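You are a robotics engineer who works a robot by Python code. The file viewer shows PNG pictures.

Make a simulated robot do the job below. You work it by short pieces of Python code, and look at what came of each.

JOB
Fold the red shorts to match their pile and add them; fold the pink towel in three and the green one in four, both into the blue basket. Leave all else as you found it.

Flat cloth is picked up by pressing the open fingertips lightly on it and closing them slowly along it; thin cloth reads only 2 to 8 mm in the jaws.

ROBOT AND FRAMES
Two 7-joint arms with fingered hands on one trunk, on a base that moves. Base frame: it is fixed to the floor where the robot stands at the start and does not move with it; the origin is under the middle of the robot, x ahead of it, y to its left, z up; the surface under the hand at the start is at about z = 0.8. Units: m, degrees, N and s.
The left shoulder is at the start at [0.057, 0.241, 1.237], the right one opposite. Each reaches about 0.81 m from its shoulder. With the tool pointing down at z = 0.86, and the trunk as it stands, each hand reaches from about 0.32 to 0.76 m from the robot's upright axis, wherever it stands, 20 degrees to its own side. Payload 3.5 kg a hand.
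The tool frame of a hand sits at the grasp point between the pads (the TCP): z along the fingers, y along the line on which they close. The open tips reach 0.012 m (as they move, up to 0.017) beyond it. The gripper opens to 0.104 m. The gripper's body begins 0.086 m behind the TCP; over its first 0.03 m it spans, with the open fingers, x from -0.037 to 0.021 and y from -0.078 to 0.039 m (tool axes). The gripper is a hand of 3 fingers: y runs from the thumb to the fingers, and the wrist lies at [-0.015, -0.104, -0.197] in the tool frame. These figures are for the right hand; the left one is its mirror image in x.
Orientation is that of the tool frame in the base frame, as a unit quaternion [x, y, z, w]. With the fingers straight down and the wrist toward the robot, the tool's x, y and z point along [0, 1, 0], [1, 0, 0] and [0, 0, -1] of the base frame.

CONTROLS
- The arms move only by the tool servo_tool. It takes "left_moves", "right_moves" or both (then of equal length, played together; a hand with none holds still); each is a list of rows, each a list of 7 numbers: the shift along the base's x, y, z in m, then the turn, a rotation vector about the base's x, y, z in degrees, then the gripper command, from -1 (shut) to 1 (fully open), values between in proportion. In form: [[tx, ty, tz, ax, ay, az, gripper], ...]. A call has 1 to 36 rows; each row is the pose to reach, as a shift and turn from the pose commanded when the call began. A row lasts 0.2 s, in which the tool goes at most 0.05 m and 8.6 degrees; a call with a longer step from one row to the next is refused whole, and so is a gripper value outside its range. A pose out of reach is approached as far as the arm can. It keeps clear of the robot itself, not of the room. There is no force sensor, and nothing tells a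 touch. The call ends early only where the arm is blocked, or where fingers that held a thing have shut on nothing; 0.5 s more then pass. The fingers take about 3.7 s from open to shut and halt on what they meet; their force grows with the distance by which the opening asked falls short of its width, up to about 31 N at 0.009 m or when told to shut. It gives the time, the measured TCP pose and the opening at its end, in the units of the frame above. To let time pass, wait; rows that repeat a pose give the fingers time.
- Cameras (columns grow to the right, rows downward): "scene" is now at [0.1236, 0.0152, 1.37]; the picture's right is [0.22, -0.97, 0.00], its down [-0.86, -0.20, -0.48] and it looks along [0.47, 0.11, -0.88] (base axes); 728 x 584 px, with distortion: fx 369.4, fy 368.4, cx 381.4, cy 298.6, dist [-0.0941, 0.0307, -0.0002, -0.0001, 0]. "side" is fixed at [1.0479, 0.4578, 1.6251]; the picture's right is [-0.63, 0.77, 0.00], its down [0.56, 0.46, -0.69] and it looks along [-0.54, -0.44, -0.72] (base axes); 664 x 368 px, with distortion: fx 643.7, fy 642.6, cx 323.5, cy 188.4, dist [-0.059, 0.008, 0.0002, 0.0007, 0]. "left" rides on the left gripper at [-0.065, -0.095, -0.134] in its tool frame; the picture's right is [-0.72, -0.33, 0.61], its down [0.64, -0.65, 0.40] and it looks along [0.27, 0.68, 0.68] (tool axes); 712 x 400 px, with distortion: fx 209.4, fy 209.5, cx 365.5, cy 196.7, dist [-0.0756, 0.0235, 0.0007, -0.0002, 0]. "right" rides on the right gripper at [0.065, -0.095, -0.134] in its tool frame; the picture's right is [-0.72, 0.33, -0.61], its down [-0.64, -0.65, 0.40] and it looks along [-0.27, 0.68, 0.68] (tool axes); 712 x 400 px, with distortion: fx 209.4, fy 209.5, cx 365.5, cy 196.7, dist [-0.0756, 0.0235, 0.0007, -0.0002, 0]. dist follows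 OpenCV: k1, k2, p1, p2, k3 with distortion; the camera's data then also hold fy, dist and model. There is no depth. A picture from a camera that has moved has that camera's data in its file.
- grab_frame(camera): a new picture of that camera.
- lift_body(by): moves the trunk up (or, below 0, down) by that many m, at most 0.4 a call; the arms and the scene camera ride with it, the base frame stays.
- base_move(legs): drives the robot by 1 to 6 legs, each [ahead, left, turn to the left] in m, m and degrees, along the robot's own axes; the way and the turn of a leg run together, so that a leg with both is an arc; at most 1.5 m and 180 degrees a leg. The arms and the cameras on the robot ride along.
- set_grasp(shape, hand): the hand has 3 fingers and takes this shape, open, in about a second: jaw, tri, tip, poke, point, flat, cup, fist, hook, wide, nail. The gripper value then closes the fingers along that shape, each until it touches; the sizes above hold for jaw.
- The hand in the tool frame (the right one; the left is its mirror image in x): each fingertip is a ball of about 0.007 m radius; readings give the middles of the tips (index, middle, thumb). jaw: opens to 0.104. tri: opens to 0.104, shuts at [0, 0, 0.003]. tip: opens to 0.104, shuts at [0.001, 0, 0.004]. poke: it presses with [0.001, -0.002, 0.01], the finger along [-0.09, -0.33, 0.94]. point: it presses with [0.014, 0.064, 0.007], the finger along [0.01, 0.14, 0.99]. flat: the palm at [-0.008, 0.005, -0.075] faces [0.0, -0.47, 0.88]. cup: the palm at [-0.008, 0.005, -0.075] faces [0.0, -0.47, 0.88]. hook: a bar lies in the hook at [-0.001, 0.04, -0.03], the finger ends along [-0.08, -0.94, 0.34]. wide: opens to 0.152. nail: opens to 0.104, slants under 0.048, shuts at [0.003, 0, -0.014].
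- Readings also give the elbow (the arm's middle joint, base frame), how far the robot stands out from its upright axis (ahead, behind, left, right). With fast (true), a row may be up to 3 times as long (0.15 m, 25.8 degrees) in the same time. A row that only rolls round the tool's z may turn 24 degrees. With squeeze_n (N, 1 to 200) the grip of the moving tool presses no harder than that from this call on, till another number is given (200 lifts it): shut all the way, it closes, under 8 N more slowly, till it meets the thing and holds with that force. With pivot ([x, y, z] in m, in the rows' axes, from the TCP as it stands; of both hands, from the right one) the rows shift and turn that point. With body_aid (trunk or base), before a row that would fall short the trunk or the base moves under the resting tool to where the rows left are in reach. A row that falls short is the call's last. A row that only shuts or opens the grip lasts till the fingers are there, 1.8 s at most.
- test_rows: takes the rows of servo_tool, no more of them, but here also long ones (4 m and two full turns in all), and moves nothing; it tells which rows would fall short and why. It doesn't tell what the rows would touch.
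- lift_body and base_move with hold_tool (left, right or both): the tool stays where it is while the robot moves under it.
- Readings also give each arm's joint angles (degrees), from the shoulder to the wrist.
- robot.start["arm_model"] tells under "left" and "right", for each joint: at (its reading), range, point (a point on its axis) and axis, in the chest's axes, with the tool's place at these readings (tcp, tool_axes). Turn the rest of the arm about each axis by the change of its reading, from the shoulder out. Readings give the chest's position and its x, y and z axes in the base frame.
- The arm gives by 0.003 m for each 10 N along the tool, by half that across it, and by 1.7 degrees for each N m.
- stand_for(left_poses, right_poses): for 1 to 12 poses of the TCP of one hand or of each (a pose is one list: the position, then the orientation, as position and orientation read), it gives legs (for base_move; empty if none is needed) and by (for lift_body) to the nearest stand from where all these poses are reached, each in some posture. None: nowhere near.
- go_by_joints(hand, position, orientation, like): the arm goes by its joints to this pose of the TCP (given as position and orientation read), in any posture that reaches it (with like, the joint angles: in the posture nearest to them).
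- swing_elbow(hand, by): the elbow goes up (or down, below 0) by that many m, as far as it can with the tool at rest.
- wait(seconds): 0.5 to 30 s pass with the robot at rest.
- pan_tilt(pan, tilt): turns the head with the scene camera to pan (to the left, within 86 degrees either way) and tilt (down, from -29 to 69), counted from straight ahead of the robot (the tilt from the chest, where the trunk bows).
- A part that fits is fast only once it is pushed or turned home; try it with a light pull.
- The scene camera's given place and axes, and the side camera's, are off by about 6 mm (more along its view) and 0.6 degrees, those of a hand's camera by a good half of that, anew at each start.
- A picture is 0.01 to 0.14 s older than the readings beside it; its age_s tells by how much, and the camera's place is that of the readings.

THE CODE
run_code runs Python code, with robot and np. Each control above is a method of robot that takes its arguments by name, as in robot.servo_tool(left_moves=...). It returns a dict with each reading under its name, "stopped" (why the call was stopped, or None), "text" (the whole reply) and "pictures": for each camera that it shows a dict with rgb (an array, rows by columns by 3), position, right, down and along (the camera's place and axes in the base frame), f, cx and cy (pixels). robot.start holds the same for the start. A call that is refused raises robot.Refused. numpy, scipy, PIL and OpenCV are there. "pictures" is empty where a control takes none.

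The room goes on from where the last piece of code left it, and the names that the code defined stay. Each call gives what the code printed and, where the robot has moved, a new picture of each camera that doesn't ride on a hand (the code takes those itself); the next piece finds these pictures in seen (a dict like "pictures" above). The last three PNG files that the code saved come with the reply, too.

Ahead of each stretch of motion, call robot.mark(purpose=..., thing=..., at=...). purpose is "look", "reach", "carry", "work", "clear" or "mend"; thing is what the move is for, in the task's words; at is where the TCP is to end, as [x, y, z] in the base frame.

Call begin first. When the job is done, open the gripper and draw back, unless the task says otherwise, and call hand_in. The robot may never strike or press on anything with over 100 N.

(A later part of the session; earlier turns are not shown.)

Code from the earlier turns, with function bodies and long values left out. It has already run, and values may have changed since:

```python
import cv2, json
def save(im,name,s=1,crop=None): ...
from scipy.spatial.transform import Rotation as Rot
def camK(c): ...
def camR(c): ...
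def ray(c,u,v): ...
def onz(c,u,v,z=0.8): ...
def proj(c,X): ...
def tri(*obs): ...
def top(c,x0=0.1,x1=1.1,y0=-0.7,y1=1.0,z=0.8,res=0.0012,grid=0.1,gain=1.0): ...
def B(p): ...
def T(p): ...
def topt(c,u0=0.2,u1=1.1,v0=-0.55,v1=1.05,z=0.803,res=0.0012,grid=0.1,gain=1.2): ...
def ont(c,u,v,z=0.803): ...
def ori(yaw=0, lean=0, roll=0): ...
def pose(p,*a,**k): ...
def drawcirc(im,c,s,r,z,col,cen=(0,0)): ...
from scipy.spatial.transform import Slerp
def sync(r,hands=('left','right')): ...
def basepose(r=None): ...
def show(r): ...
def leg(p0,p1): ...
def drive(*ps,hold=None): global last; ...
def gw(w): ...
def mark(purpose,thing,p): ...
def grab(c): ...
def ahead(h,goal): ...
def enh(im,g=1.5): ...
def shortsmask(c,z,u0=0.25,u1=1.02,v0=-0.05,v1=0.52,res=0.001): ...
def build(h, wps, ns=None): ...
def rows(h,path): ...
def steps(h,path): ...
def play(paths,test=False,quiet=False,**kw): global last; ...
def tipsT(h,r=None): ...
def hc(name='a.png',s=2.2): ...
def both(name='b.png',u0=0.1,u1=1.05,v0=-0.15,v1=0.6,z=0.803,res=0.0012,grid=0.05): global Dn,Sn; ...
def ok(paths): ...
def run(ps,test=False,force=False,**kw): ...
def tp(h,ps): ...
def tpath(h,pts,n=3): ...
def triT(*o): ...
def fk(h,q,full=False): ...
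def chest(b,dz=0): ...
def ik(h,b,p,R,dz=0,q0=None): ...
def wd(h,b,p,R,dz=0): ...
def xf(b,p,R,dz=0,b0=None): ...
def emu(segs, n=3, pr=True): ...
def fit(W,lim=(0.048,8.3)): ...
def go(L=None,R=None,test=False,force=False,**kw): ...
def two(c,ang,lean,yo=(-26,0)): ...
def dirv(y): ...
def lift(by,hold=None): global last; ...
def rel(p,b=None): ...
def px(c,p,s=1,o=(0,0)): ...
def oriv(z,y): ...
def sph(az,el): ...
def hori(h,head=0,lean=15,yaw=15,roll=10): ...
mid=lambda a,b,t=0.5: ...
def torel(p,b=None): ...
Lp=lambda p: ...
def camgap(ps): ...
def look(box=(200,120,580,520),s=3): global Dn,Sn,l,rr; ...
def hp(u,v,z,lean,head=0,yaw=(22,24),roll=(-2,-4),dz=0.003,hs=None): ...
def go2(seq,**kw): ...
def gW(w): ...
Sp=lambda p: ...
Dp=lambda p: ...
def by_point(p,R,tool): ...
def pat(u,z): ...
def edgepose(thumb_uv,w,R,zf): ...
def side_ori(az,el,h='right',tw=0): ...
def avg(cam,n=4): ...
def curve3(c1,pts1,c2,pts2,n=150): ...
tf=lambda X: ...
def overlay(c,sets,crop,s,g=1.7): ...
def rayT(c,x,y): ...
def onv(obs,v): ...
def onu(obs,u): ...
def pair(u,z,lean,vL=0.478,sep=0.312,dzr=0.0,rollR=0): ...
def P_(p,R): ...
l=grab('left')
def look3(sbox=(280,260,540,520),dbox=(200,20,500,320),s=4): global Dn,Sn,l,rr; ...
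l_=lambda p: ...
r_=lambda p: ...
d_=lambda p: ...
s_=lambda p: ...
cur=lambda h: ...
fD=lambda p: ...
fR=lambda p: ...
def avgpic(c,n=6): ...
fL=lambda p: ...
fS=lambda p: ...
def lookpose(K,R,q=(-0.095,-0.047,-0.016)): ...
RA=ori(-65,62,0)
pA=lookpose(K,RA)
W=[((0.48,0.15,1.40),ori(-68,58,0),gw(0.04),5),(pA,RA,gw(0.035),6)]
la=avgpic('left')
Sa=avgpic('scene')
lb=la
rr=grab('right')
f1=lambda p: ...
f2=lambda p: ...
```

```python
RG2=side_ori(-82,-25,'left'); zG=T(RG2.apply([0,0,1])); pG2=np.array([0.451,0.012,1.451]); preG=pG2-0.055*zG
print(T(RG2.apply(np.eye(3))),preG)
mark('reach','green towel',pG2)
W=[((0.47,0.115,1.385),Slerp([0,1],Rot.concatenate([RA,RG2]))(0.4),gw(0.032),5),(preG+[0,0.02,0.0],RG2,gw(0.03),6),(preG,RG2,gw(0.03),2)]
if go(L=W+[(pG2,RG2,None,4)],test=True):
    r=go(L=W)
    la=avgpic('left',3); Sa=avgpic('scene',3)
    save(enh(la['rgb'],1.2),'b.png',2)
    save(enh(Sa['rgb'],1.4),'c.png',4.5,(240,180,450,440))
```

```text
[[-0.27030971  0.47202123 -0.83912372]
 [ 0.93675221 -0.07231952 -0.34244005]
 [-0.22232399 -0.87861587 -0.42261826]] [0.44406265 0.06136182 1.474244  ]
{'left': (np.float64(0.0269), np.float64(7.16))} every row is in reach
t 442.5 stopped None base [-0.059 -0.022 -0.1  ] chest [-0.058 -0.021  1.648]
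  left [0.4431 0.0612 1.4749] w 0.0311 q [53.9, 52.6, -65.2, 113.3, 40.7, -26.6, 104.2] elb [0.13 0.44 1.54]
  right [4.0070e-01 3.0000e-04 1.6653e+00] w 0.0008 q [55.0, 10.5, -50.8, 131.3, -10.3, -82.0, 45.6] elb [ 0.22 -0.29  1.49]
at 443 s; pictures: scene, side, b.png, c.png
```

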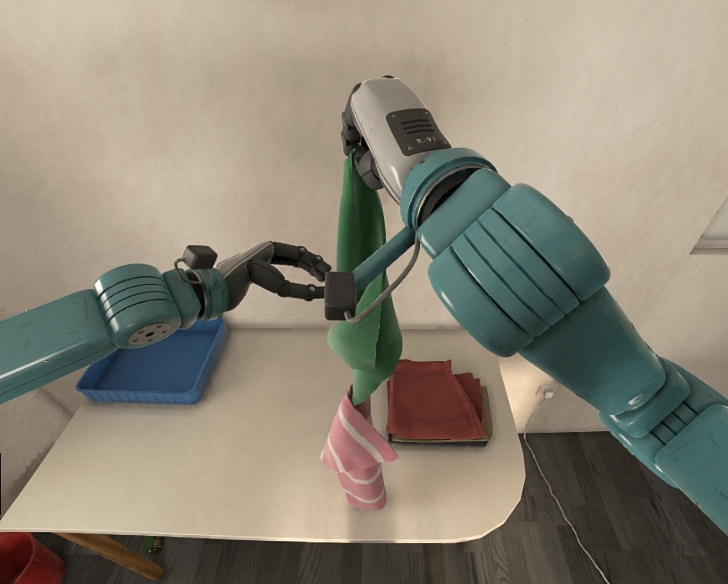

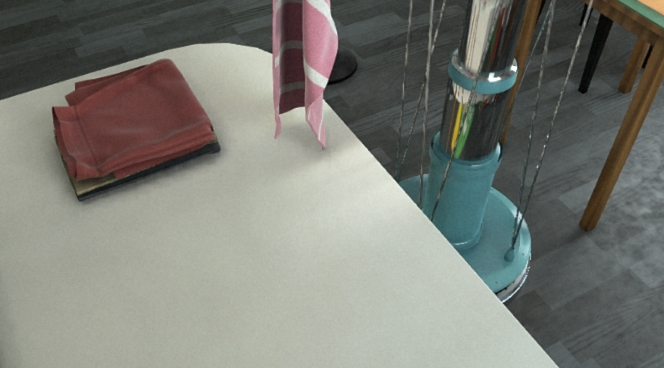

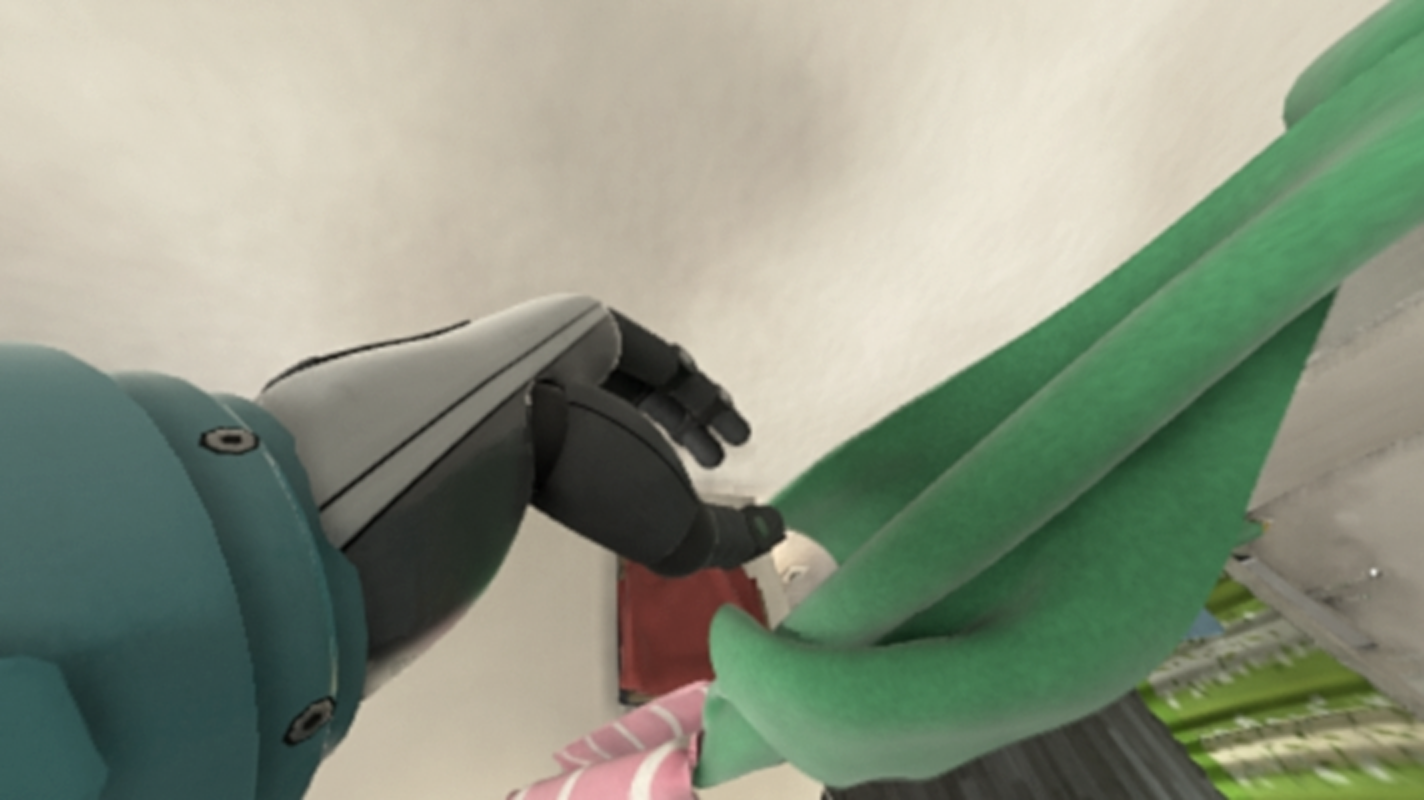

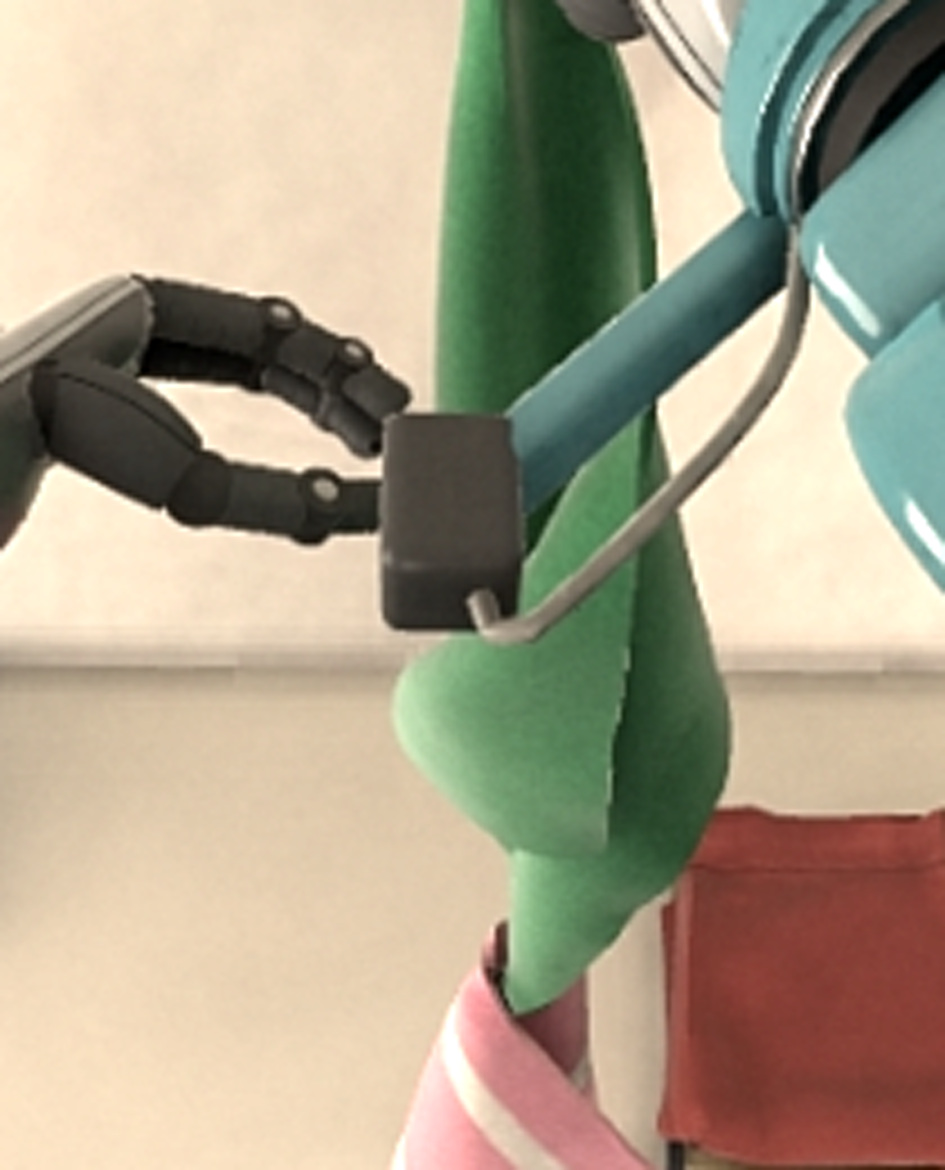

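```python
f3=lambda p:px(la,p,2)
print(triT(f3((760,514)),f1((635,256))),triT(f3((760,514)),f2((440,675))))
curve3(f3,[(775,499),(830,455),(900,408),(1000,348)],f1,[(635,256),(625,220),(612,170),(598,110),(575,50)])
curve3(f3,[(790,530),(820,545),(836,565)],f1,[(635,256),(670,262),(700,266),(735,266),(790,280)])
print(tipsT('left'))
print([ (np.ravel(proj(la,B(t)))*2).round() for t in tipsT('left')])
```

```text
(array([0.4555, 0.0313, 1.4364]), array([0.0028, 0.0028])) (array([0.4525, 0.0284, 1.4352]), array([0.0015, 0.0015]))
(775, 499) -> [622. 210.] [0.4476 0.0326 1.4561] [0. 0.]
(830, 455) -> [614. 179.] [0.4503 0.0185 1.4869] [0. 0.]
(900, 408) -> [604. 137.] [0.4464 0.0064 1.5225] [0. 0.]
(1000, 348) -> [584.  74.] [0.4324 0.0017 1.5647] [0. 0.]
(790, 530) -> [700. 266.] [0.4531 0.0043 1.4243] [0. 0.]
(820, 545) -> [744. 268.] [ 0.4488 -0.019   1.4174] [0. 0.]
(836, 565) -> [787. 279.] [ 0.4442 -0.0379  1.4035] [0.0001 0.0001]
[[0.46537337 0.05810848 1.47798802]
 [0.46471013 0.0649496  1.46331528]
 [0.42083181 0.0545756  1.47429768]]
[array([737., 433.]), array([712., 454.]), array([767., 521.])]
at 443 s; pictures: none, as the robot has not moved
```

```python
pG2=np.array([0.452,0.009,1.449])
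r=go(L=[(pG2,RG2,gw(0.028),5),(None,None,gw(0.004),5),(None,None,-1,1),(None,None,-1,1)])
la=avgpic('left',3); Sa=avgpic('scene',3)
save(enh(la['rgb'],1.2),'b.png',2)
```

```text
t 447.6 stopped None base [-0.059 -0.022 -0.1  ] chest [-0.058 -0.021  1.648]
  left [0.4518 0.0089 1.4493] w 0.0039 q [49.6, 41.5, -63.2, 108.5, 31.3, -30.6, 106.4] elb [0.15 0.4  1.5 ]
  right [4.0070e-01 3.0000e-04 1.6652e+00] w 0.0008 q [54.9, 10.5, -50.9, 131.3, -10.3, -82.0, 45.6] elb [ 0.22 -0.29  1.49]
at 448 s; pictures: scene, side, b.png
```

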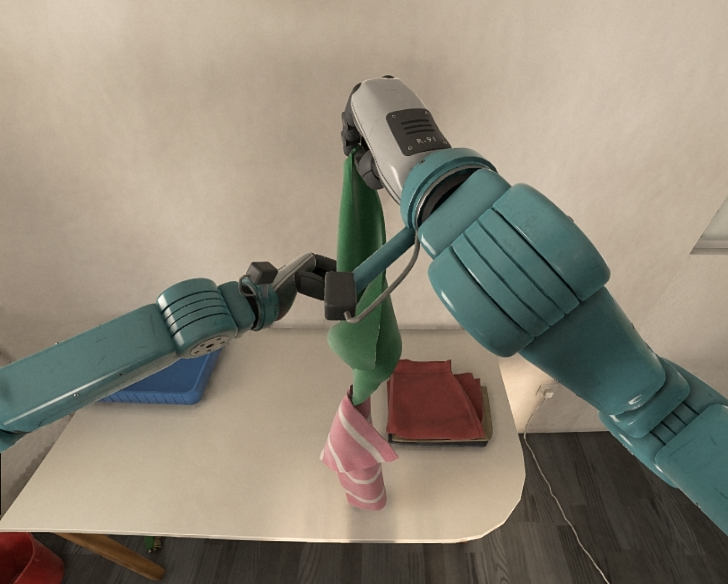

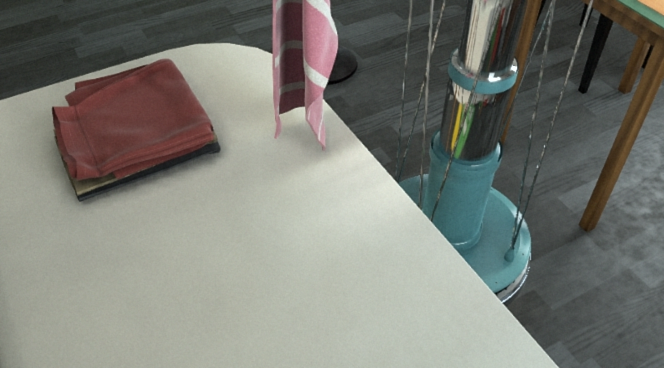

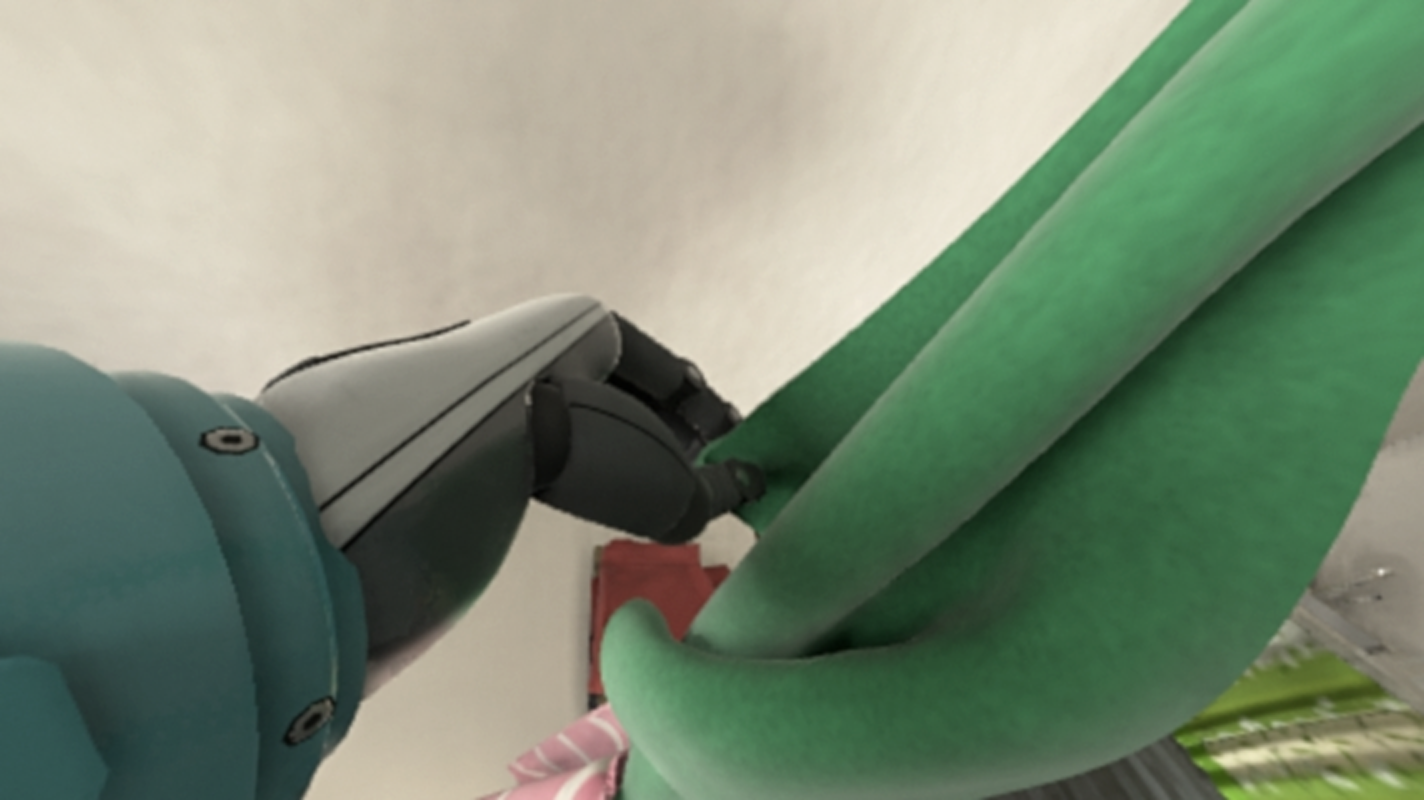

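```python
mark('work','green towel',(0.46,0.17,1.61))
Rl=ori(-12,50,0); Rr_=ori(12,50,0); sl=Slerp([0,1],Rot.concatenate([RG2,Rl]))
Lw=[((0.455,0.09,1.485),sl(0.3),None,5),((0.46,0.155,1.55),sl(0.65),None,5),((0.46,0.185,1.615),Rl,None,6)]
Rw=[((0.42,-0.015,1.668),ori(17,55,0),None,5),((0.445,-0.035,1.655),ori(14,52,0),None,5),((0.46,-0.045,1.615),Rr_,None,6)]
ps=fit({'left':Lw,'right':Rw}); print([float(round(np.linalg.norm(a[0]-b[0]),3)) for a,b in zip(ps['left'],ps['right'])],camgap(ps))
if run(ps,test=True):
    r=run(ps); last=robot.wait(seconds=2)
    look3((180,150,500,560),(200,0,460,240),3)
```

```text
[0.22, 0.217, 0.215, 0.214, 0.214, 0.214, 0.214, 0.215, 0.216, 0.218, 0.219, 0.221, 0.223, 0.226, 0.228, 0.23] 0.168
{'left': (np.float64(0.02), np.float64(5.27)), 'right': (np.float64(0.0088), np.float64(0.9))} every row is in reach
t 451.4 stopped None base [-0.059 -0.022 -0.1  ] chest [-0.058 -0.021  1.647]
  left [0.4597 0.1849 1.6156] w 0.0008 q [69.1, 64.4, -62.8, 132.0, 11.1, -55.0, 73.2] elb [0.11 0.48 1.6 ]
  right [ 0.4588 -0.0455  1.6151] w 0.0008 q [53.3, 15.3, -48.8, 123.3, -7.8, -81.0, 47.6] elb [ 0.21 -0.32  1.49]
at 456 s; pictures: scene, side, b.png, a.png, c.png
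```

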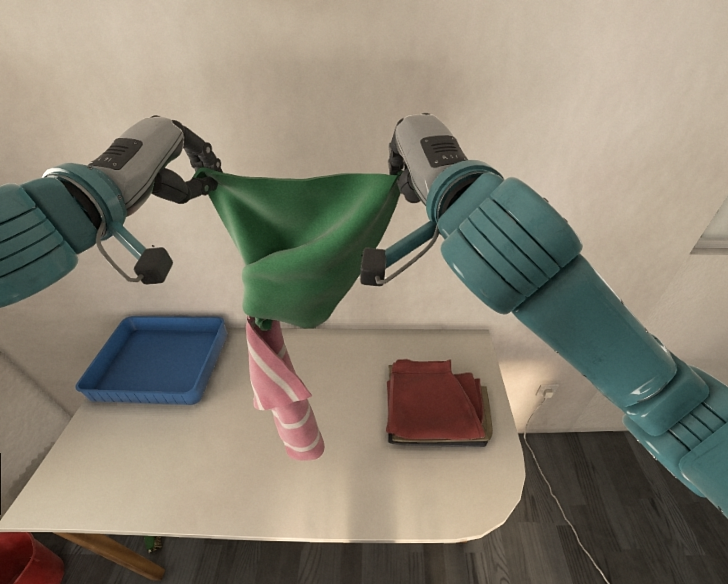

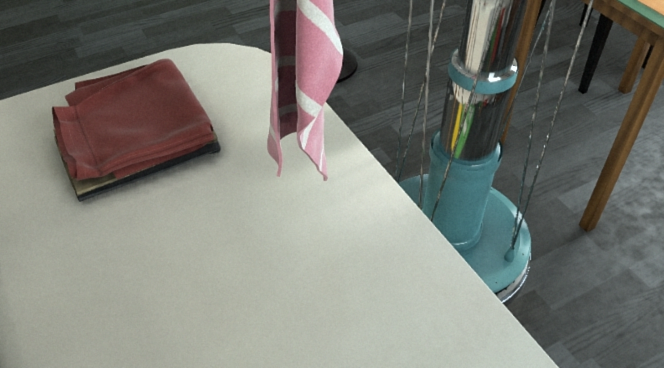

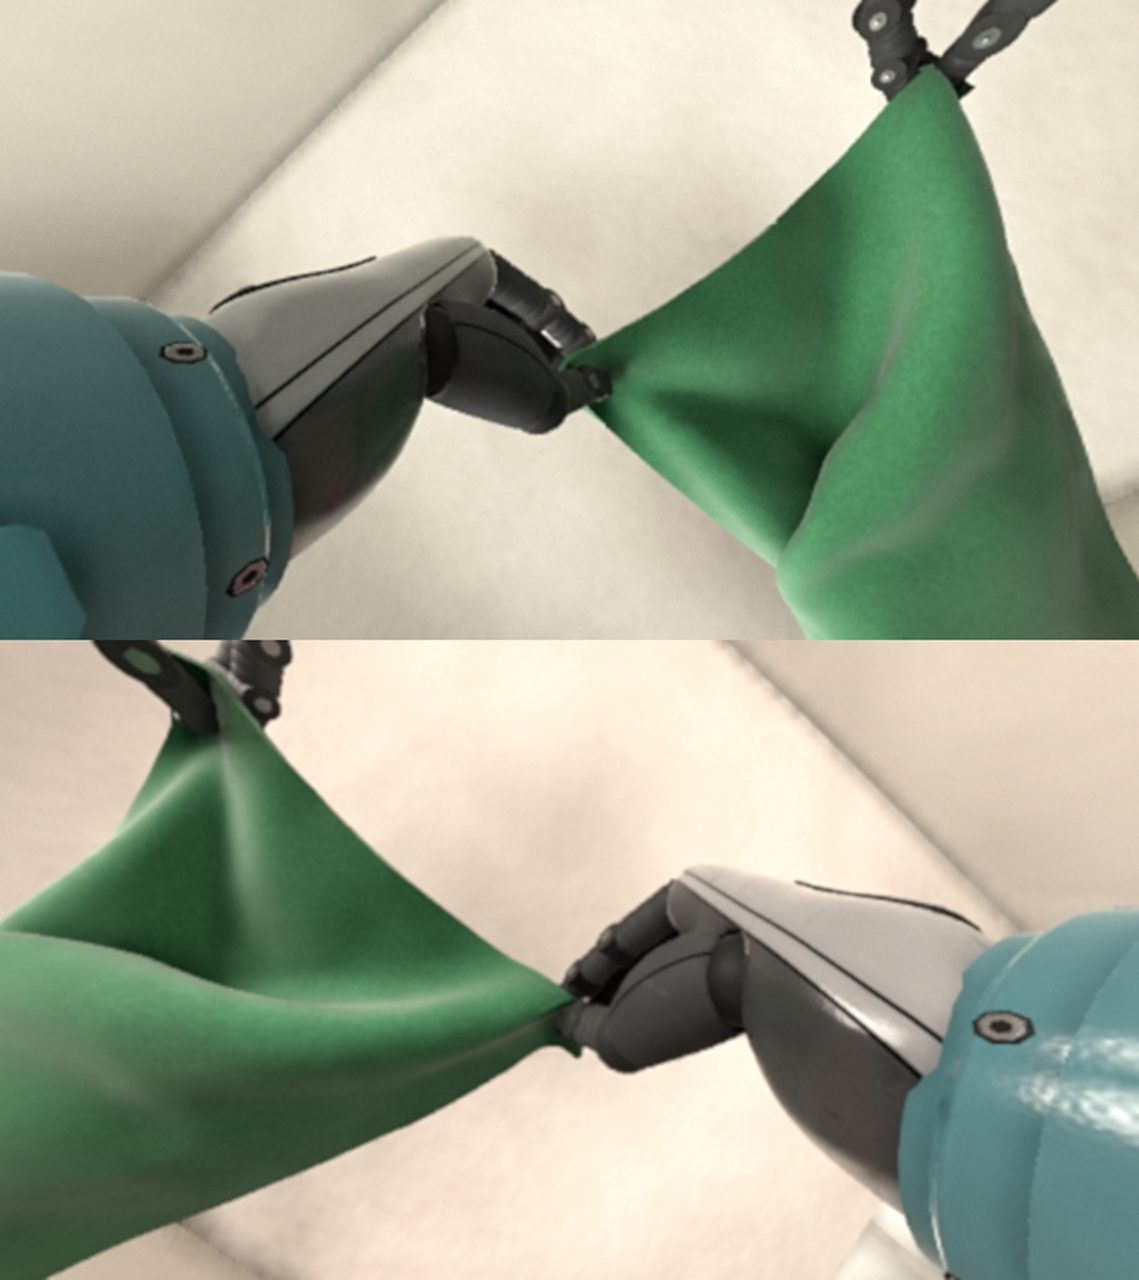

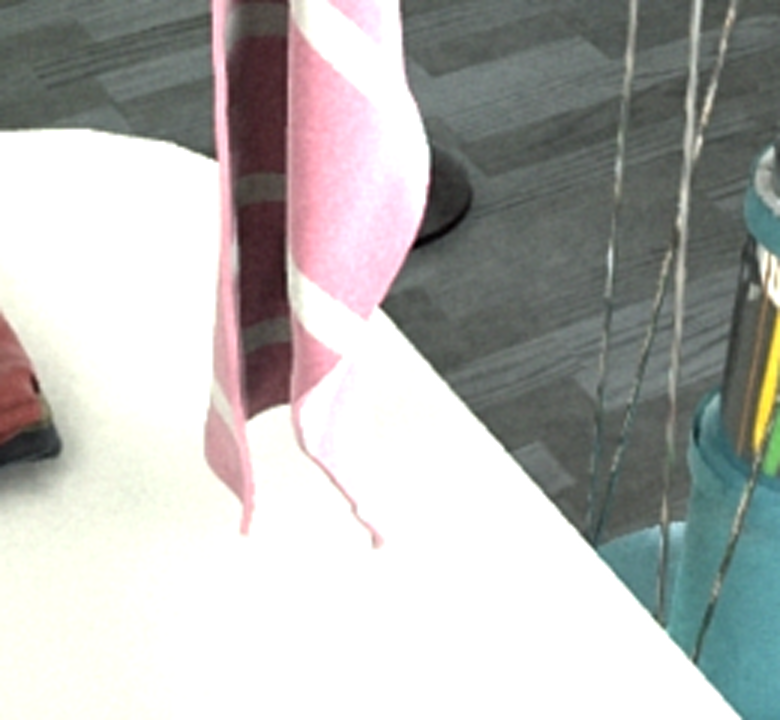

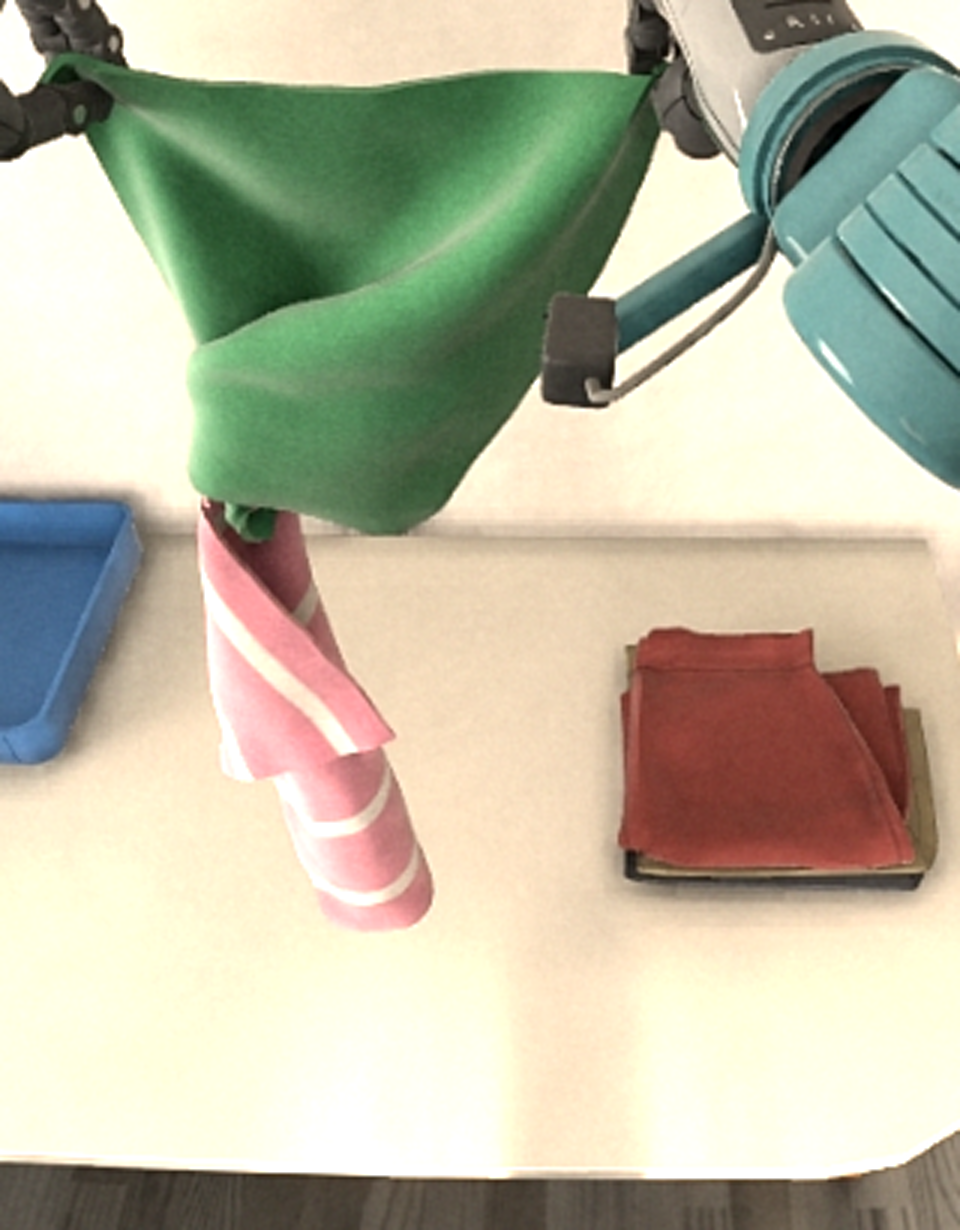

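```python
ims=[]
for i in range(4):
    a=grab('scene'); d=grab('side')
    ims.append(np.vstack([cv2.resize(enh(a['rgb'],1.3)[230:480,210:370],None,fx=2.2,fy=2.2,interpolation=cv2.INTER_CUBIC),cv2.resize(d['rgb'][0:200,230:390],None,fx=2.2,fy=2.2,interpolation=cv2.INTER_CUBIC)]))
    if i<3: last=robot.wait(seconds=2)
save(np.hstack(ims),'a.png')
```

```text
at 462 s; pictures: scene, side, a.png
```

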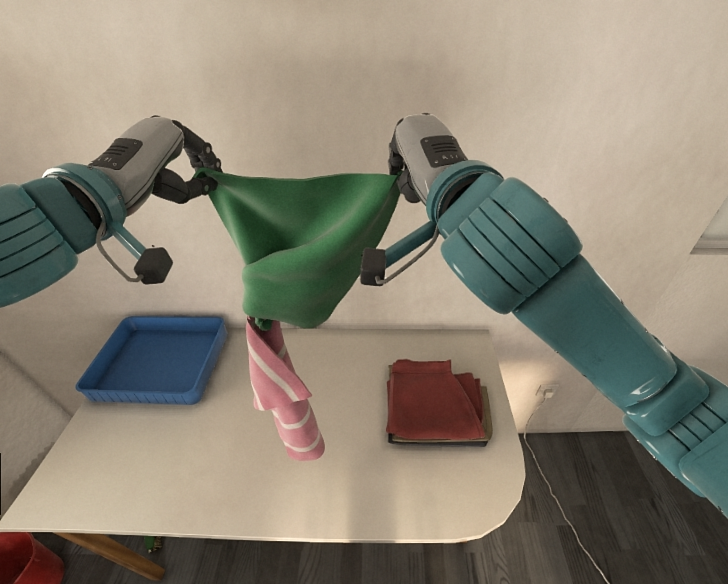

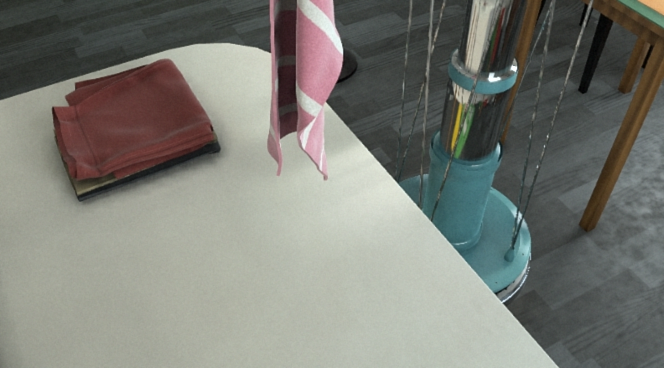

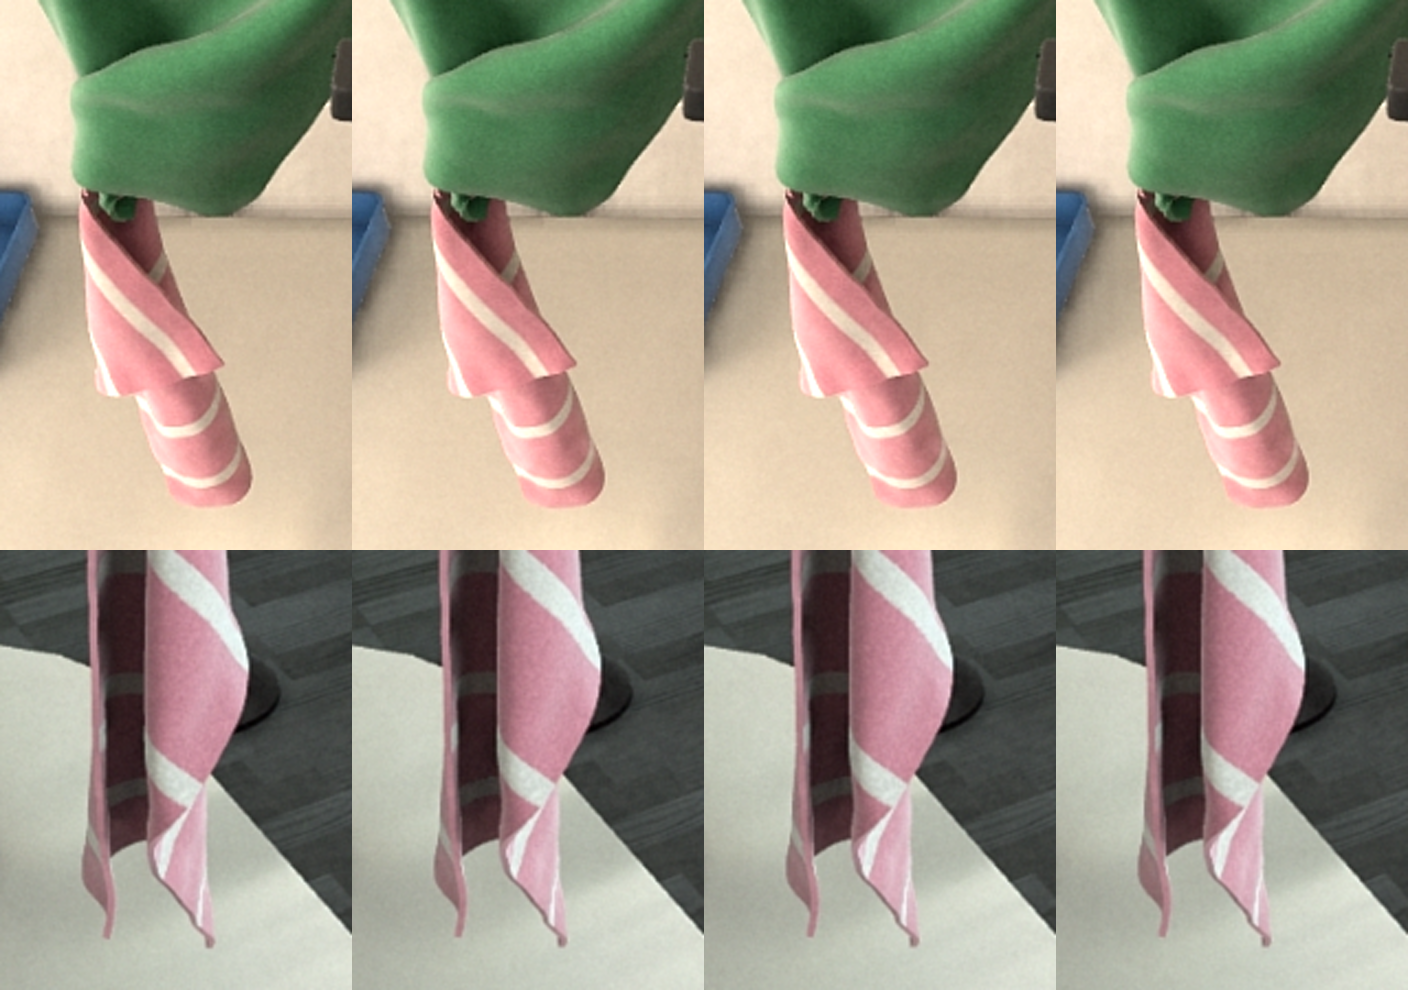

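```python
sync(last); bb=tuple(basepose())
PR=np.array([0.40,0.07,1.70]); KK=np.array([0.392,0.085,1.31])
for az0,az1,yr in [(-130,10,-20),(-130,25,-30),(-140,20,-35)]:
    segs=[(bb,0,{'left':((0.46,0.17,1.55),ori(-30,50,-20)),'right':(PR,ori(35,58,0))}),
          (bb,0,{'left':((0.45,0.19,1.40),side_ori(-110,-25,'left')),'right':(PR,ori(35,58,0))}),
          (bb,0,{'left':(KK,side_ori(az0,-25,'left')),'right':(PR,ori(35,58,0))})]
    print(az0,az1,yr); emu(segs,n=5)
    for t in (0.33,0.66,1):
        segs.append((bb,0,{'left':(KK+[0.04*t,0,0],side_ori(az0+(az1-az0)*t,-25,'left')),'right':(PR+[0.04*t,0,0],ori(35+(yr-35)*t,58,0))}))
    emu(segs,n=5)
```

```text
-130 10 -20
True 
True 
-130 25 -30
True 
False left hand would fall short: row 30 (row 30: the arm would meet the robot's body; short by 0.002 m and 8.0 degrees; the last pose is in reach with the trunk moved by -0.35 m; with body_aid the robot looks for a place from which the rows are in reach)
-140 20 -35
True 
False right hand would fall short: row 29, 30 (row 29: joint 2, 6 at its end (1 is at the shoulder); short by 0.002 m and 6.0 degrees; no clear posture reaches the last pose from here; it does with the base 0.0 m ahead and 0.1 to the left; it does with the tool turned by [12.0, 1.0, 9.0] degrees about the base axes; with body_aid the robot looks for a place from which the rows are in reach)
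at 462 s; pictures: scene, side
```

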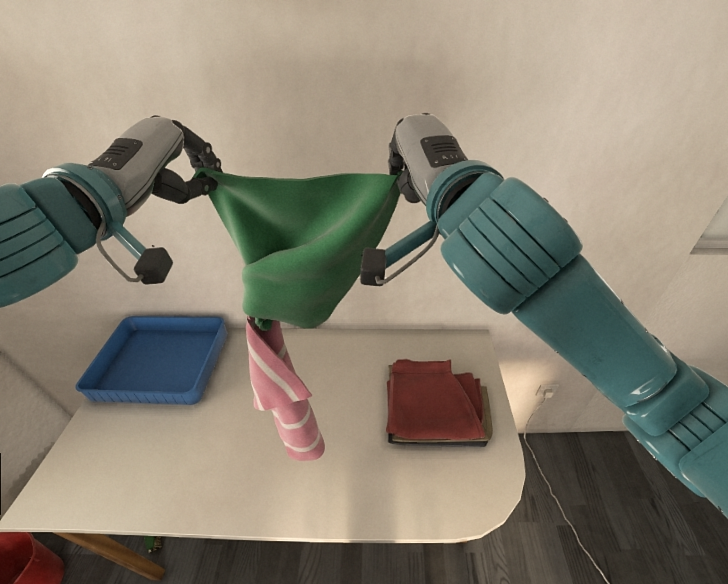

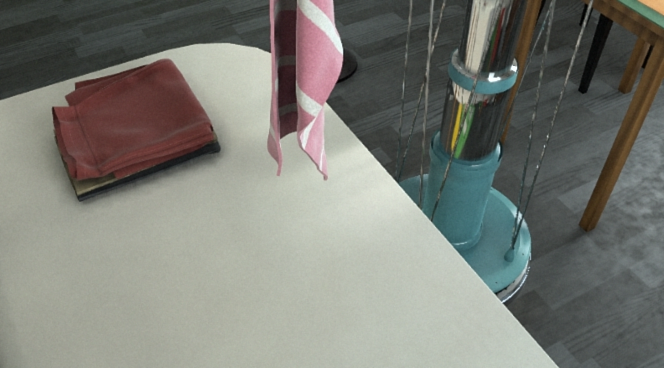

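```python
mark('mend','green towel',KK)
RK=side_ori(-130,-25,'left'); zK=T(RK.apply([0,0,1])); preK=KK-0.085*zK
Lw=[((0.455,0.16,1.55),ori(-25,50,-15),None,8),(None,None,gw(0.04),3),((0.46,0.225,1.52),ori(-50,45,-30),gw(0.05),4),((0.46,0.20,1.40),side_ori(-110,-25,'left'),gw(0.075),6),(preK,RK,gw(0.08),4)]
Rw=[(PR,ori(35,58,0),None,8),(None,None,None,3),(None,None,None,4),(None,None,None,6),(None,None,None,4)]
ps=fit({'left':Lw,'right':Rw}); print(len(ps['left']),camgap(ps))
if run(ps,test=True):
    r=run(ps)
    la=avgpic('left',3); Sa=avgpic('scene',3)
    save(enh(la['rgb'],1.2),'b.png',2)
    save(enh(Sa['rgb'],1.4),'c.png',4.5,(180,180,400,460))
```

```text
27 0.162
{'left': (np.float64(0.0226), np.float64(8.07)), 'right': (np.float64(0.0322), np.float64(3.05))} every row is in reach
t 469.6 stopped None base [-0.059 -0.022 -0.1  ] chest [-0.059 -0.02   1.648]
  left [0.4399 0.1444 1.3466] w 0.0812 q [69.8, 20.8, -116.5, 17.6, 7.0, 85.6, 136.3] elb [0.23 0.3  1.54]
  right [0.4011 0.0698 1.6999] w 0.0008 q [64.3, 8.2, -51.0, 121.5, 5.2, -69.4, 46.9] elb [ 0.24 -0.28  1.53]
at 473 s; pictures: scene, side, b.png, c.png
```

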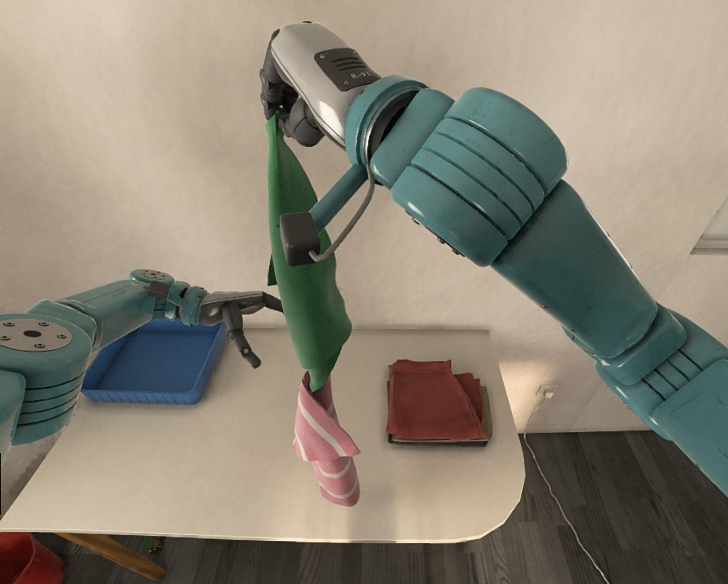

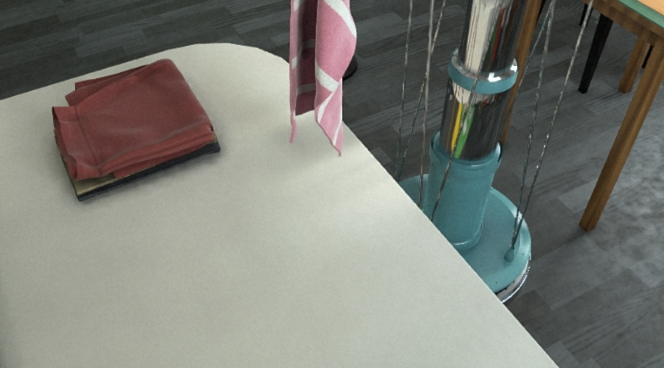

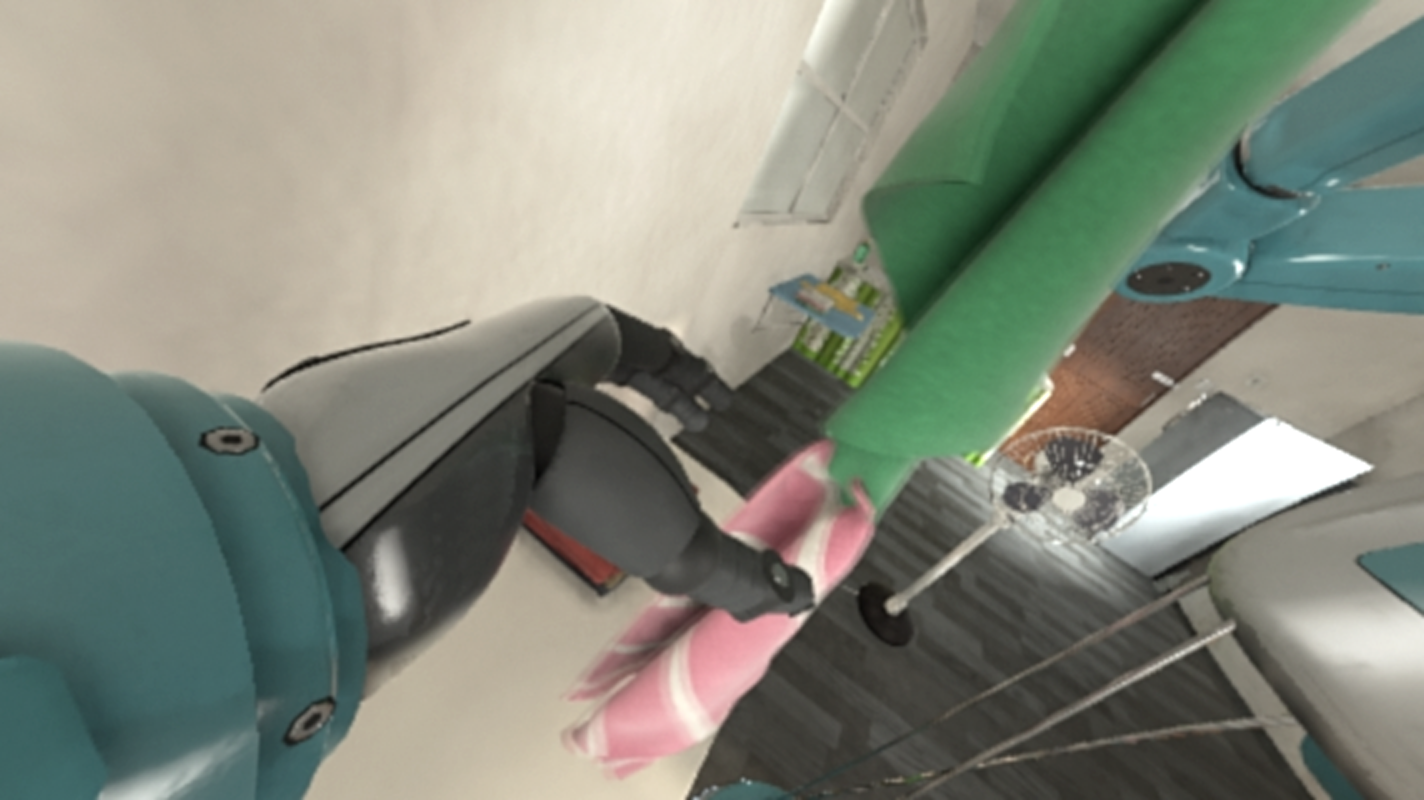

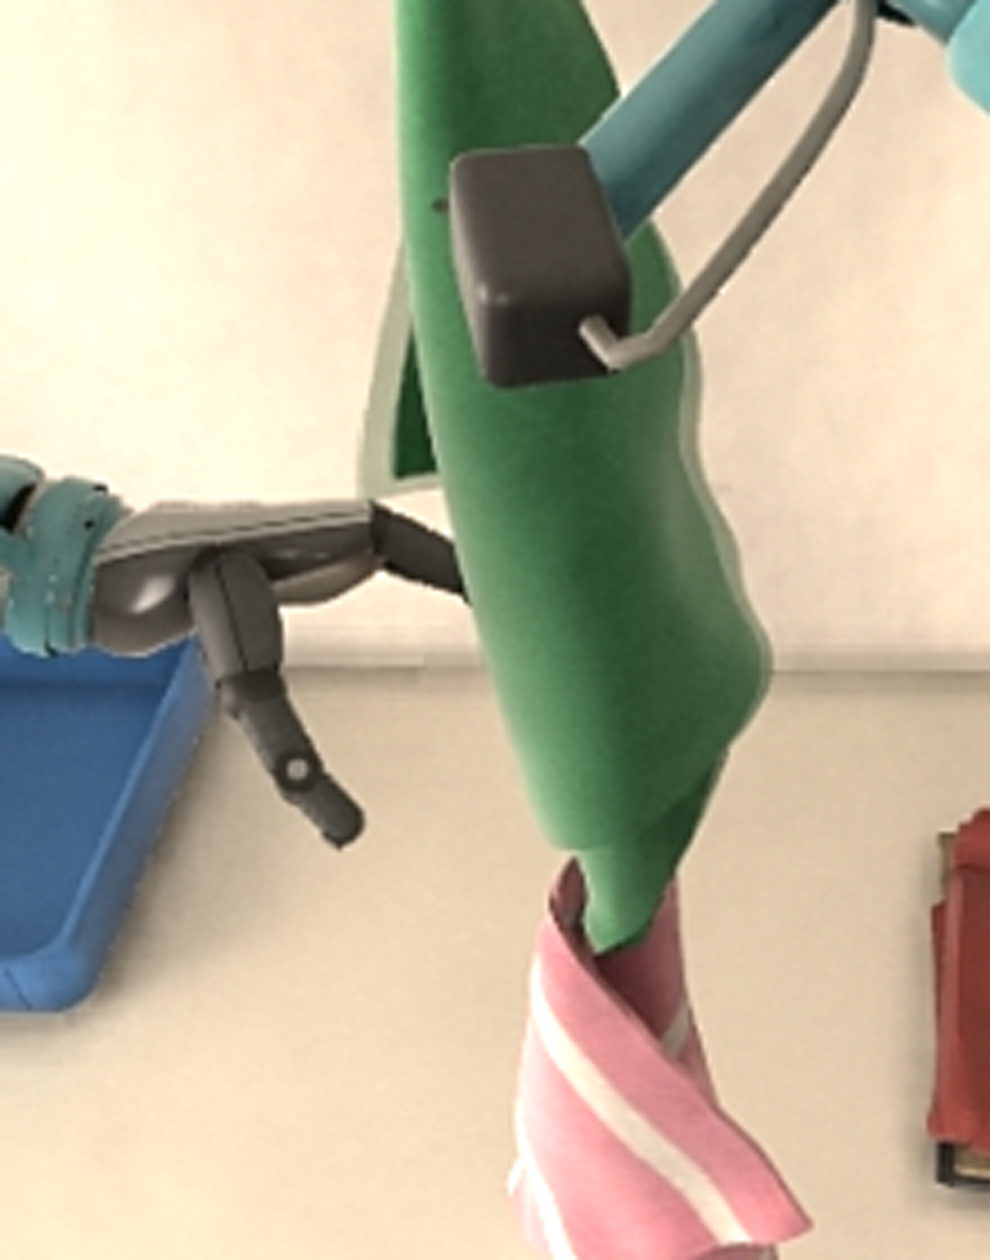

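```python
f1=lambda p:px(la,p,2); fS=lambda p:px(Sa,p,4.5,(180,180))
print('beak',triT(f1((858,482)),fS((572,860))))
print('hem',triT(f1((874,512)),fS((548,915))))
print('tip',triT(f1((878,520)),fS((600,952))))
print('collar',triT(f1((915,458)),fS((560,848))))
curve3(fS,[(540,960),(545,1020),(590,1080),(660,1160)],f1,[(836,515),(812,550),(800,570)]);
print(tipsT('left'))
save(enh(la['rgb'],1.2),'b.png',8,(360,170,500,310))
```

```text
beak (array([0.3905, 0.0942, 1.343 ]), array([0.0036, 0.0036]))
hem (array([0.3744, 0.0998, 1.3362]), array([0.0056, 0.0056]))
tip (array([0.3668, 0.0833, 1.323 ]), array([0.0042, 0.0042]))
collar (array([0.3766, 0.0919, 1.3698]), array([0.0047, 0.0047]))
(540, 960) -> [800. 570.] [0.3861 0.1127 1.2877] [0.0038 0.0038]
(545, 1020) -> [800. 570.] [0.3773 0.1067 1.2741] [0.012 0.012]
(590, 1080) -> [800. 570.] [0.3694 0.0894 1.2523] [0.0162 0.0162]
(660, 1160) -> [800. 570.] [0.3587 0.0628 1.2203] [0.0211 0.0211]
[[0.47104801 0.11053716 1.35060135]
 [0.47767219 0.11556129 1.33495723]
 [0.40150936 0.17331522 1.34434264]]
at 473 s; pictures: b.png
```

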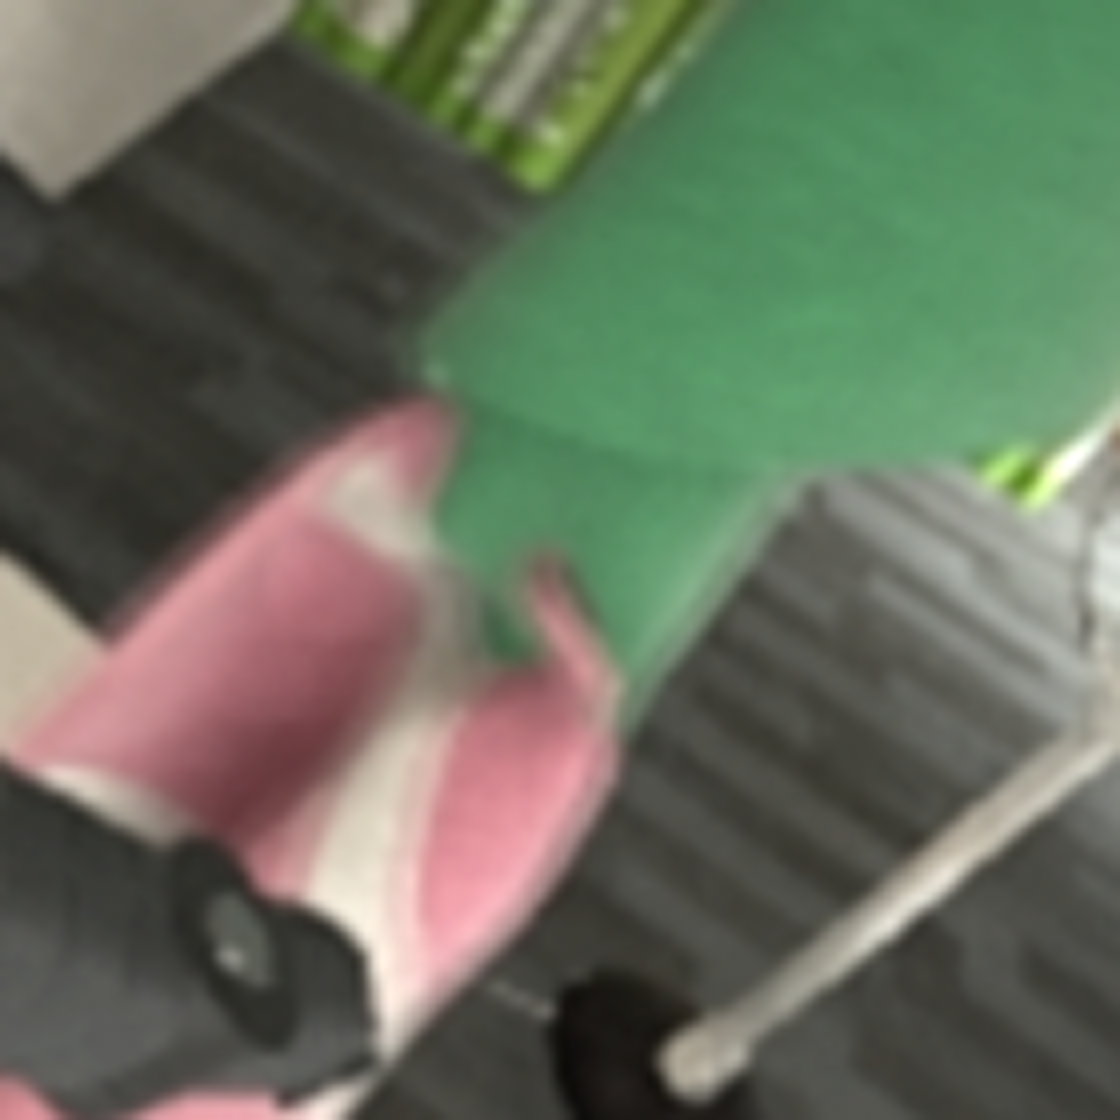

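```python
KK=np.array([0.392,0.084,1.312])
r=go(L=[(KK,RK,gw(0.075),5),(None,None,gw(0.02),9),(None,None,-1,2)],squeeze_n=10)
print(last['left_width'])
Lw=[];Rw=[]
for t in (0.33,0.66,1):
    Lw.append((KK+[0.04*t,0,0],side_ori(-130+145*t,-25,'left'),None,7)); Rw.append((PR+[0.04*t,0,0],ori(35-55*t,58,0),None,7))
if go(L=Lw,R=Rw,test=True):
    r=go(L=Lw,R=Rw)
la=avgpic('left',3); Sa=avgpic('scene',3)
save(enh(la['rgb'],1.2),'b.png',2)
save(enh(Sa['rgb'],1.4),'c.png',4.5,(200,160,420,460))
```

```text
t 477.4 stopped None base [-0.059 -0.022 -0.1  ] chest [-0.058 -0.021  1.648]
  left [0.3917 0.0843 1.3121] w 0.0175 q [71.6, 31.2, -116.2, 53.5, 5.8, 60.1, 131.3] elb [0.21 0.35 1.55]
  right [0.4016 0.0692 1.6995] w 0.0008 q [64.3, 8.3, -51.0, 121.5, 5.2, -69.3, 46.9] elb [ 0.24 -0.28  1.53]
0.0175
{'left': (np.float64(0.002), np.float64(7.04)), 'right': (np.float64(0.002), np.float64(2.67))} every row is in reach
t 484.5 stopped None base [-0.059 -0.022 -0.1  ] chest [-0.059 -0.02   1.648]
  left [0.4319 0.0842 1.3121] w 0.0115 q [32.3, -4.0, -63.5, 72.4, -41.8, -114.2, 171.9] elb [0.13 0.17 1.4 ]
  right [0.4406 0.0696 1.6996] w 0.0008 q [86.0, -19.0, -73.2, 81.0, -21.2, -115.4, 68.1] elb [ 0.24 -0.14  1.64]
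at 488 s; pictures: scene, side, b.png, c.png
```

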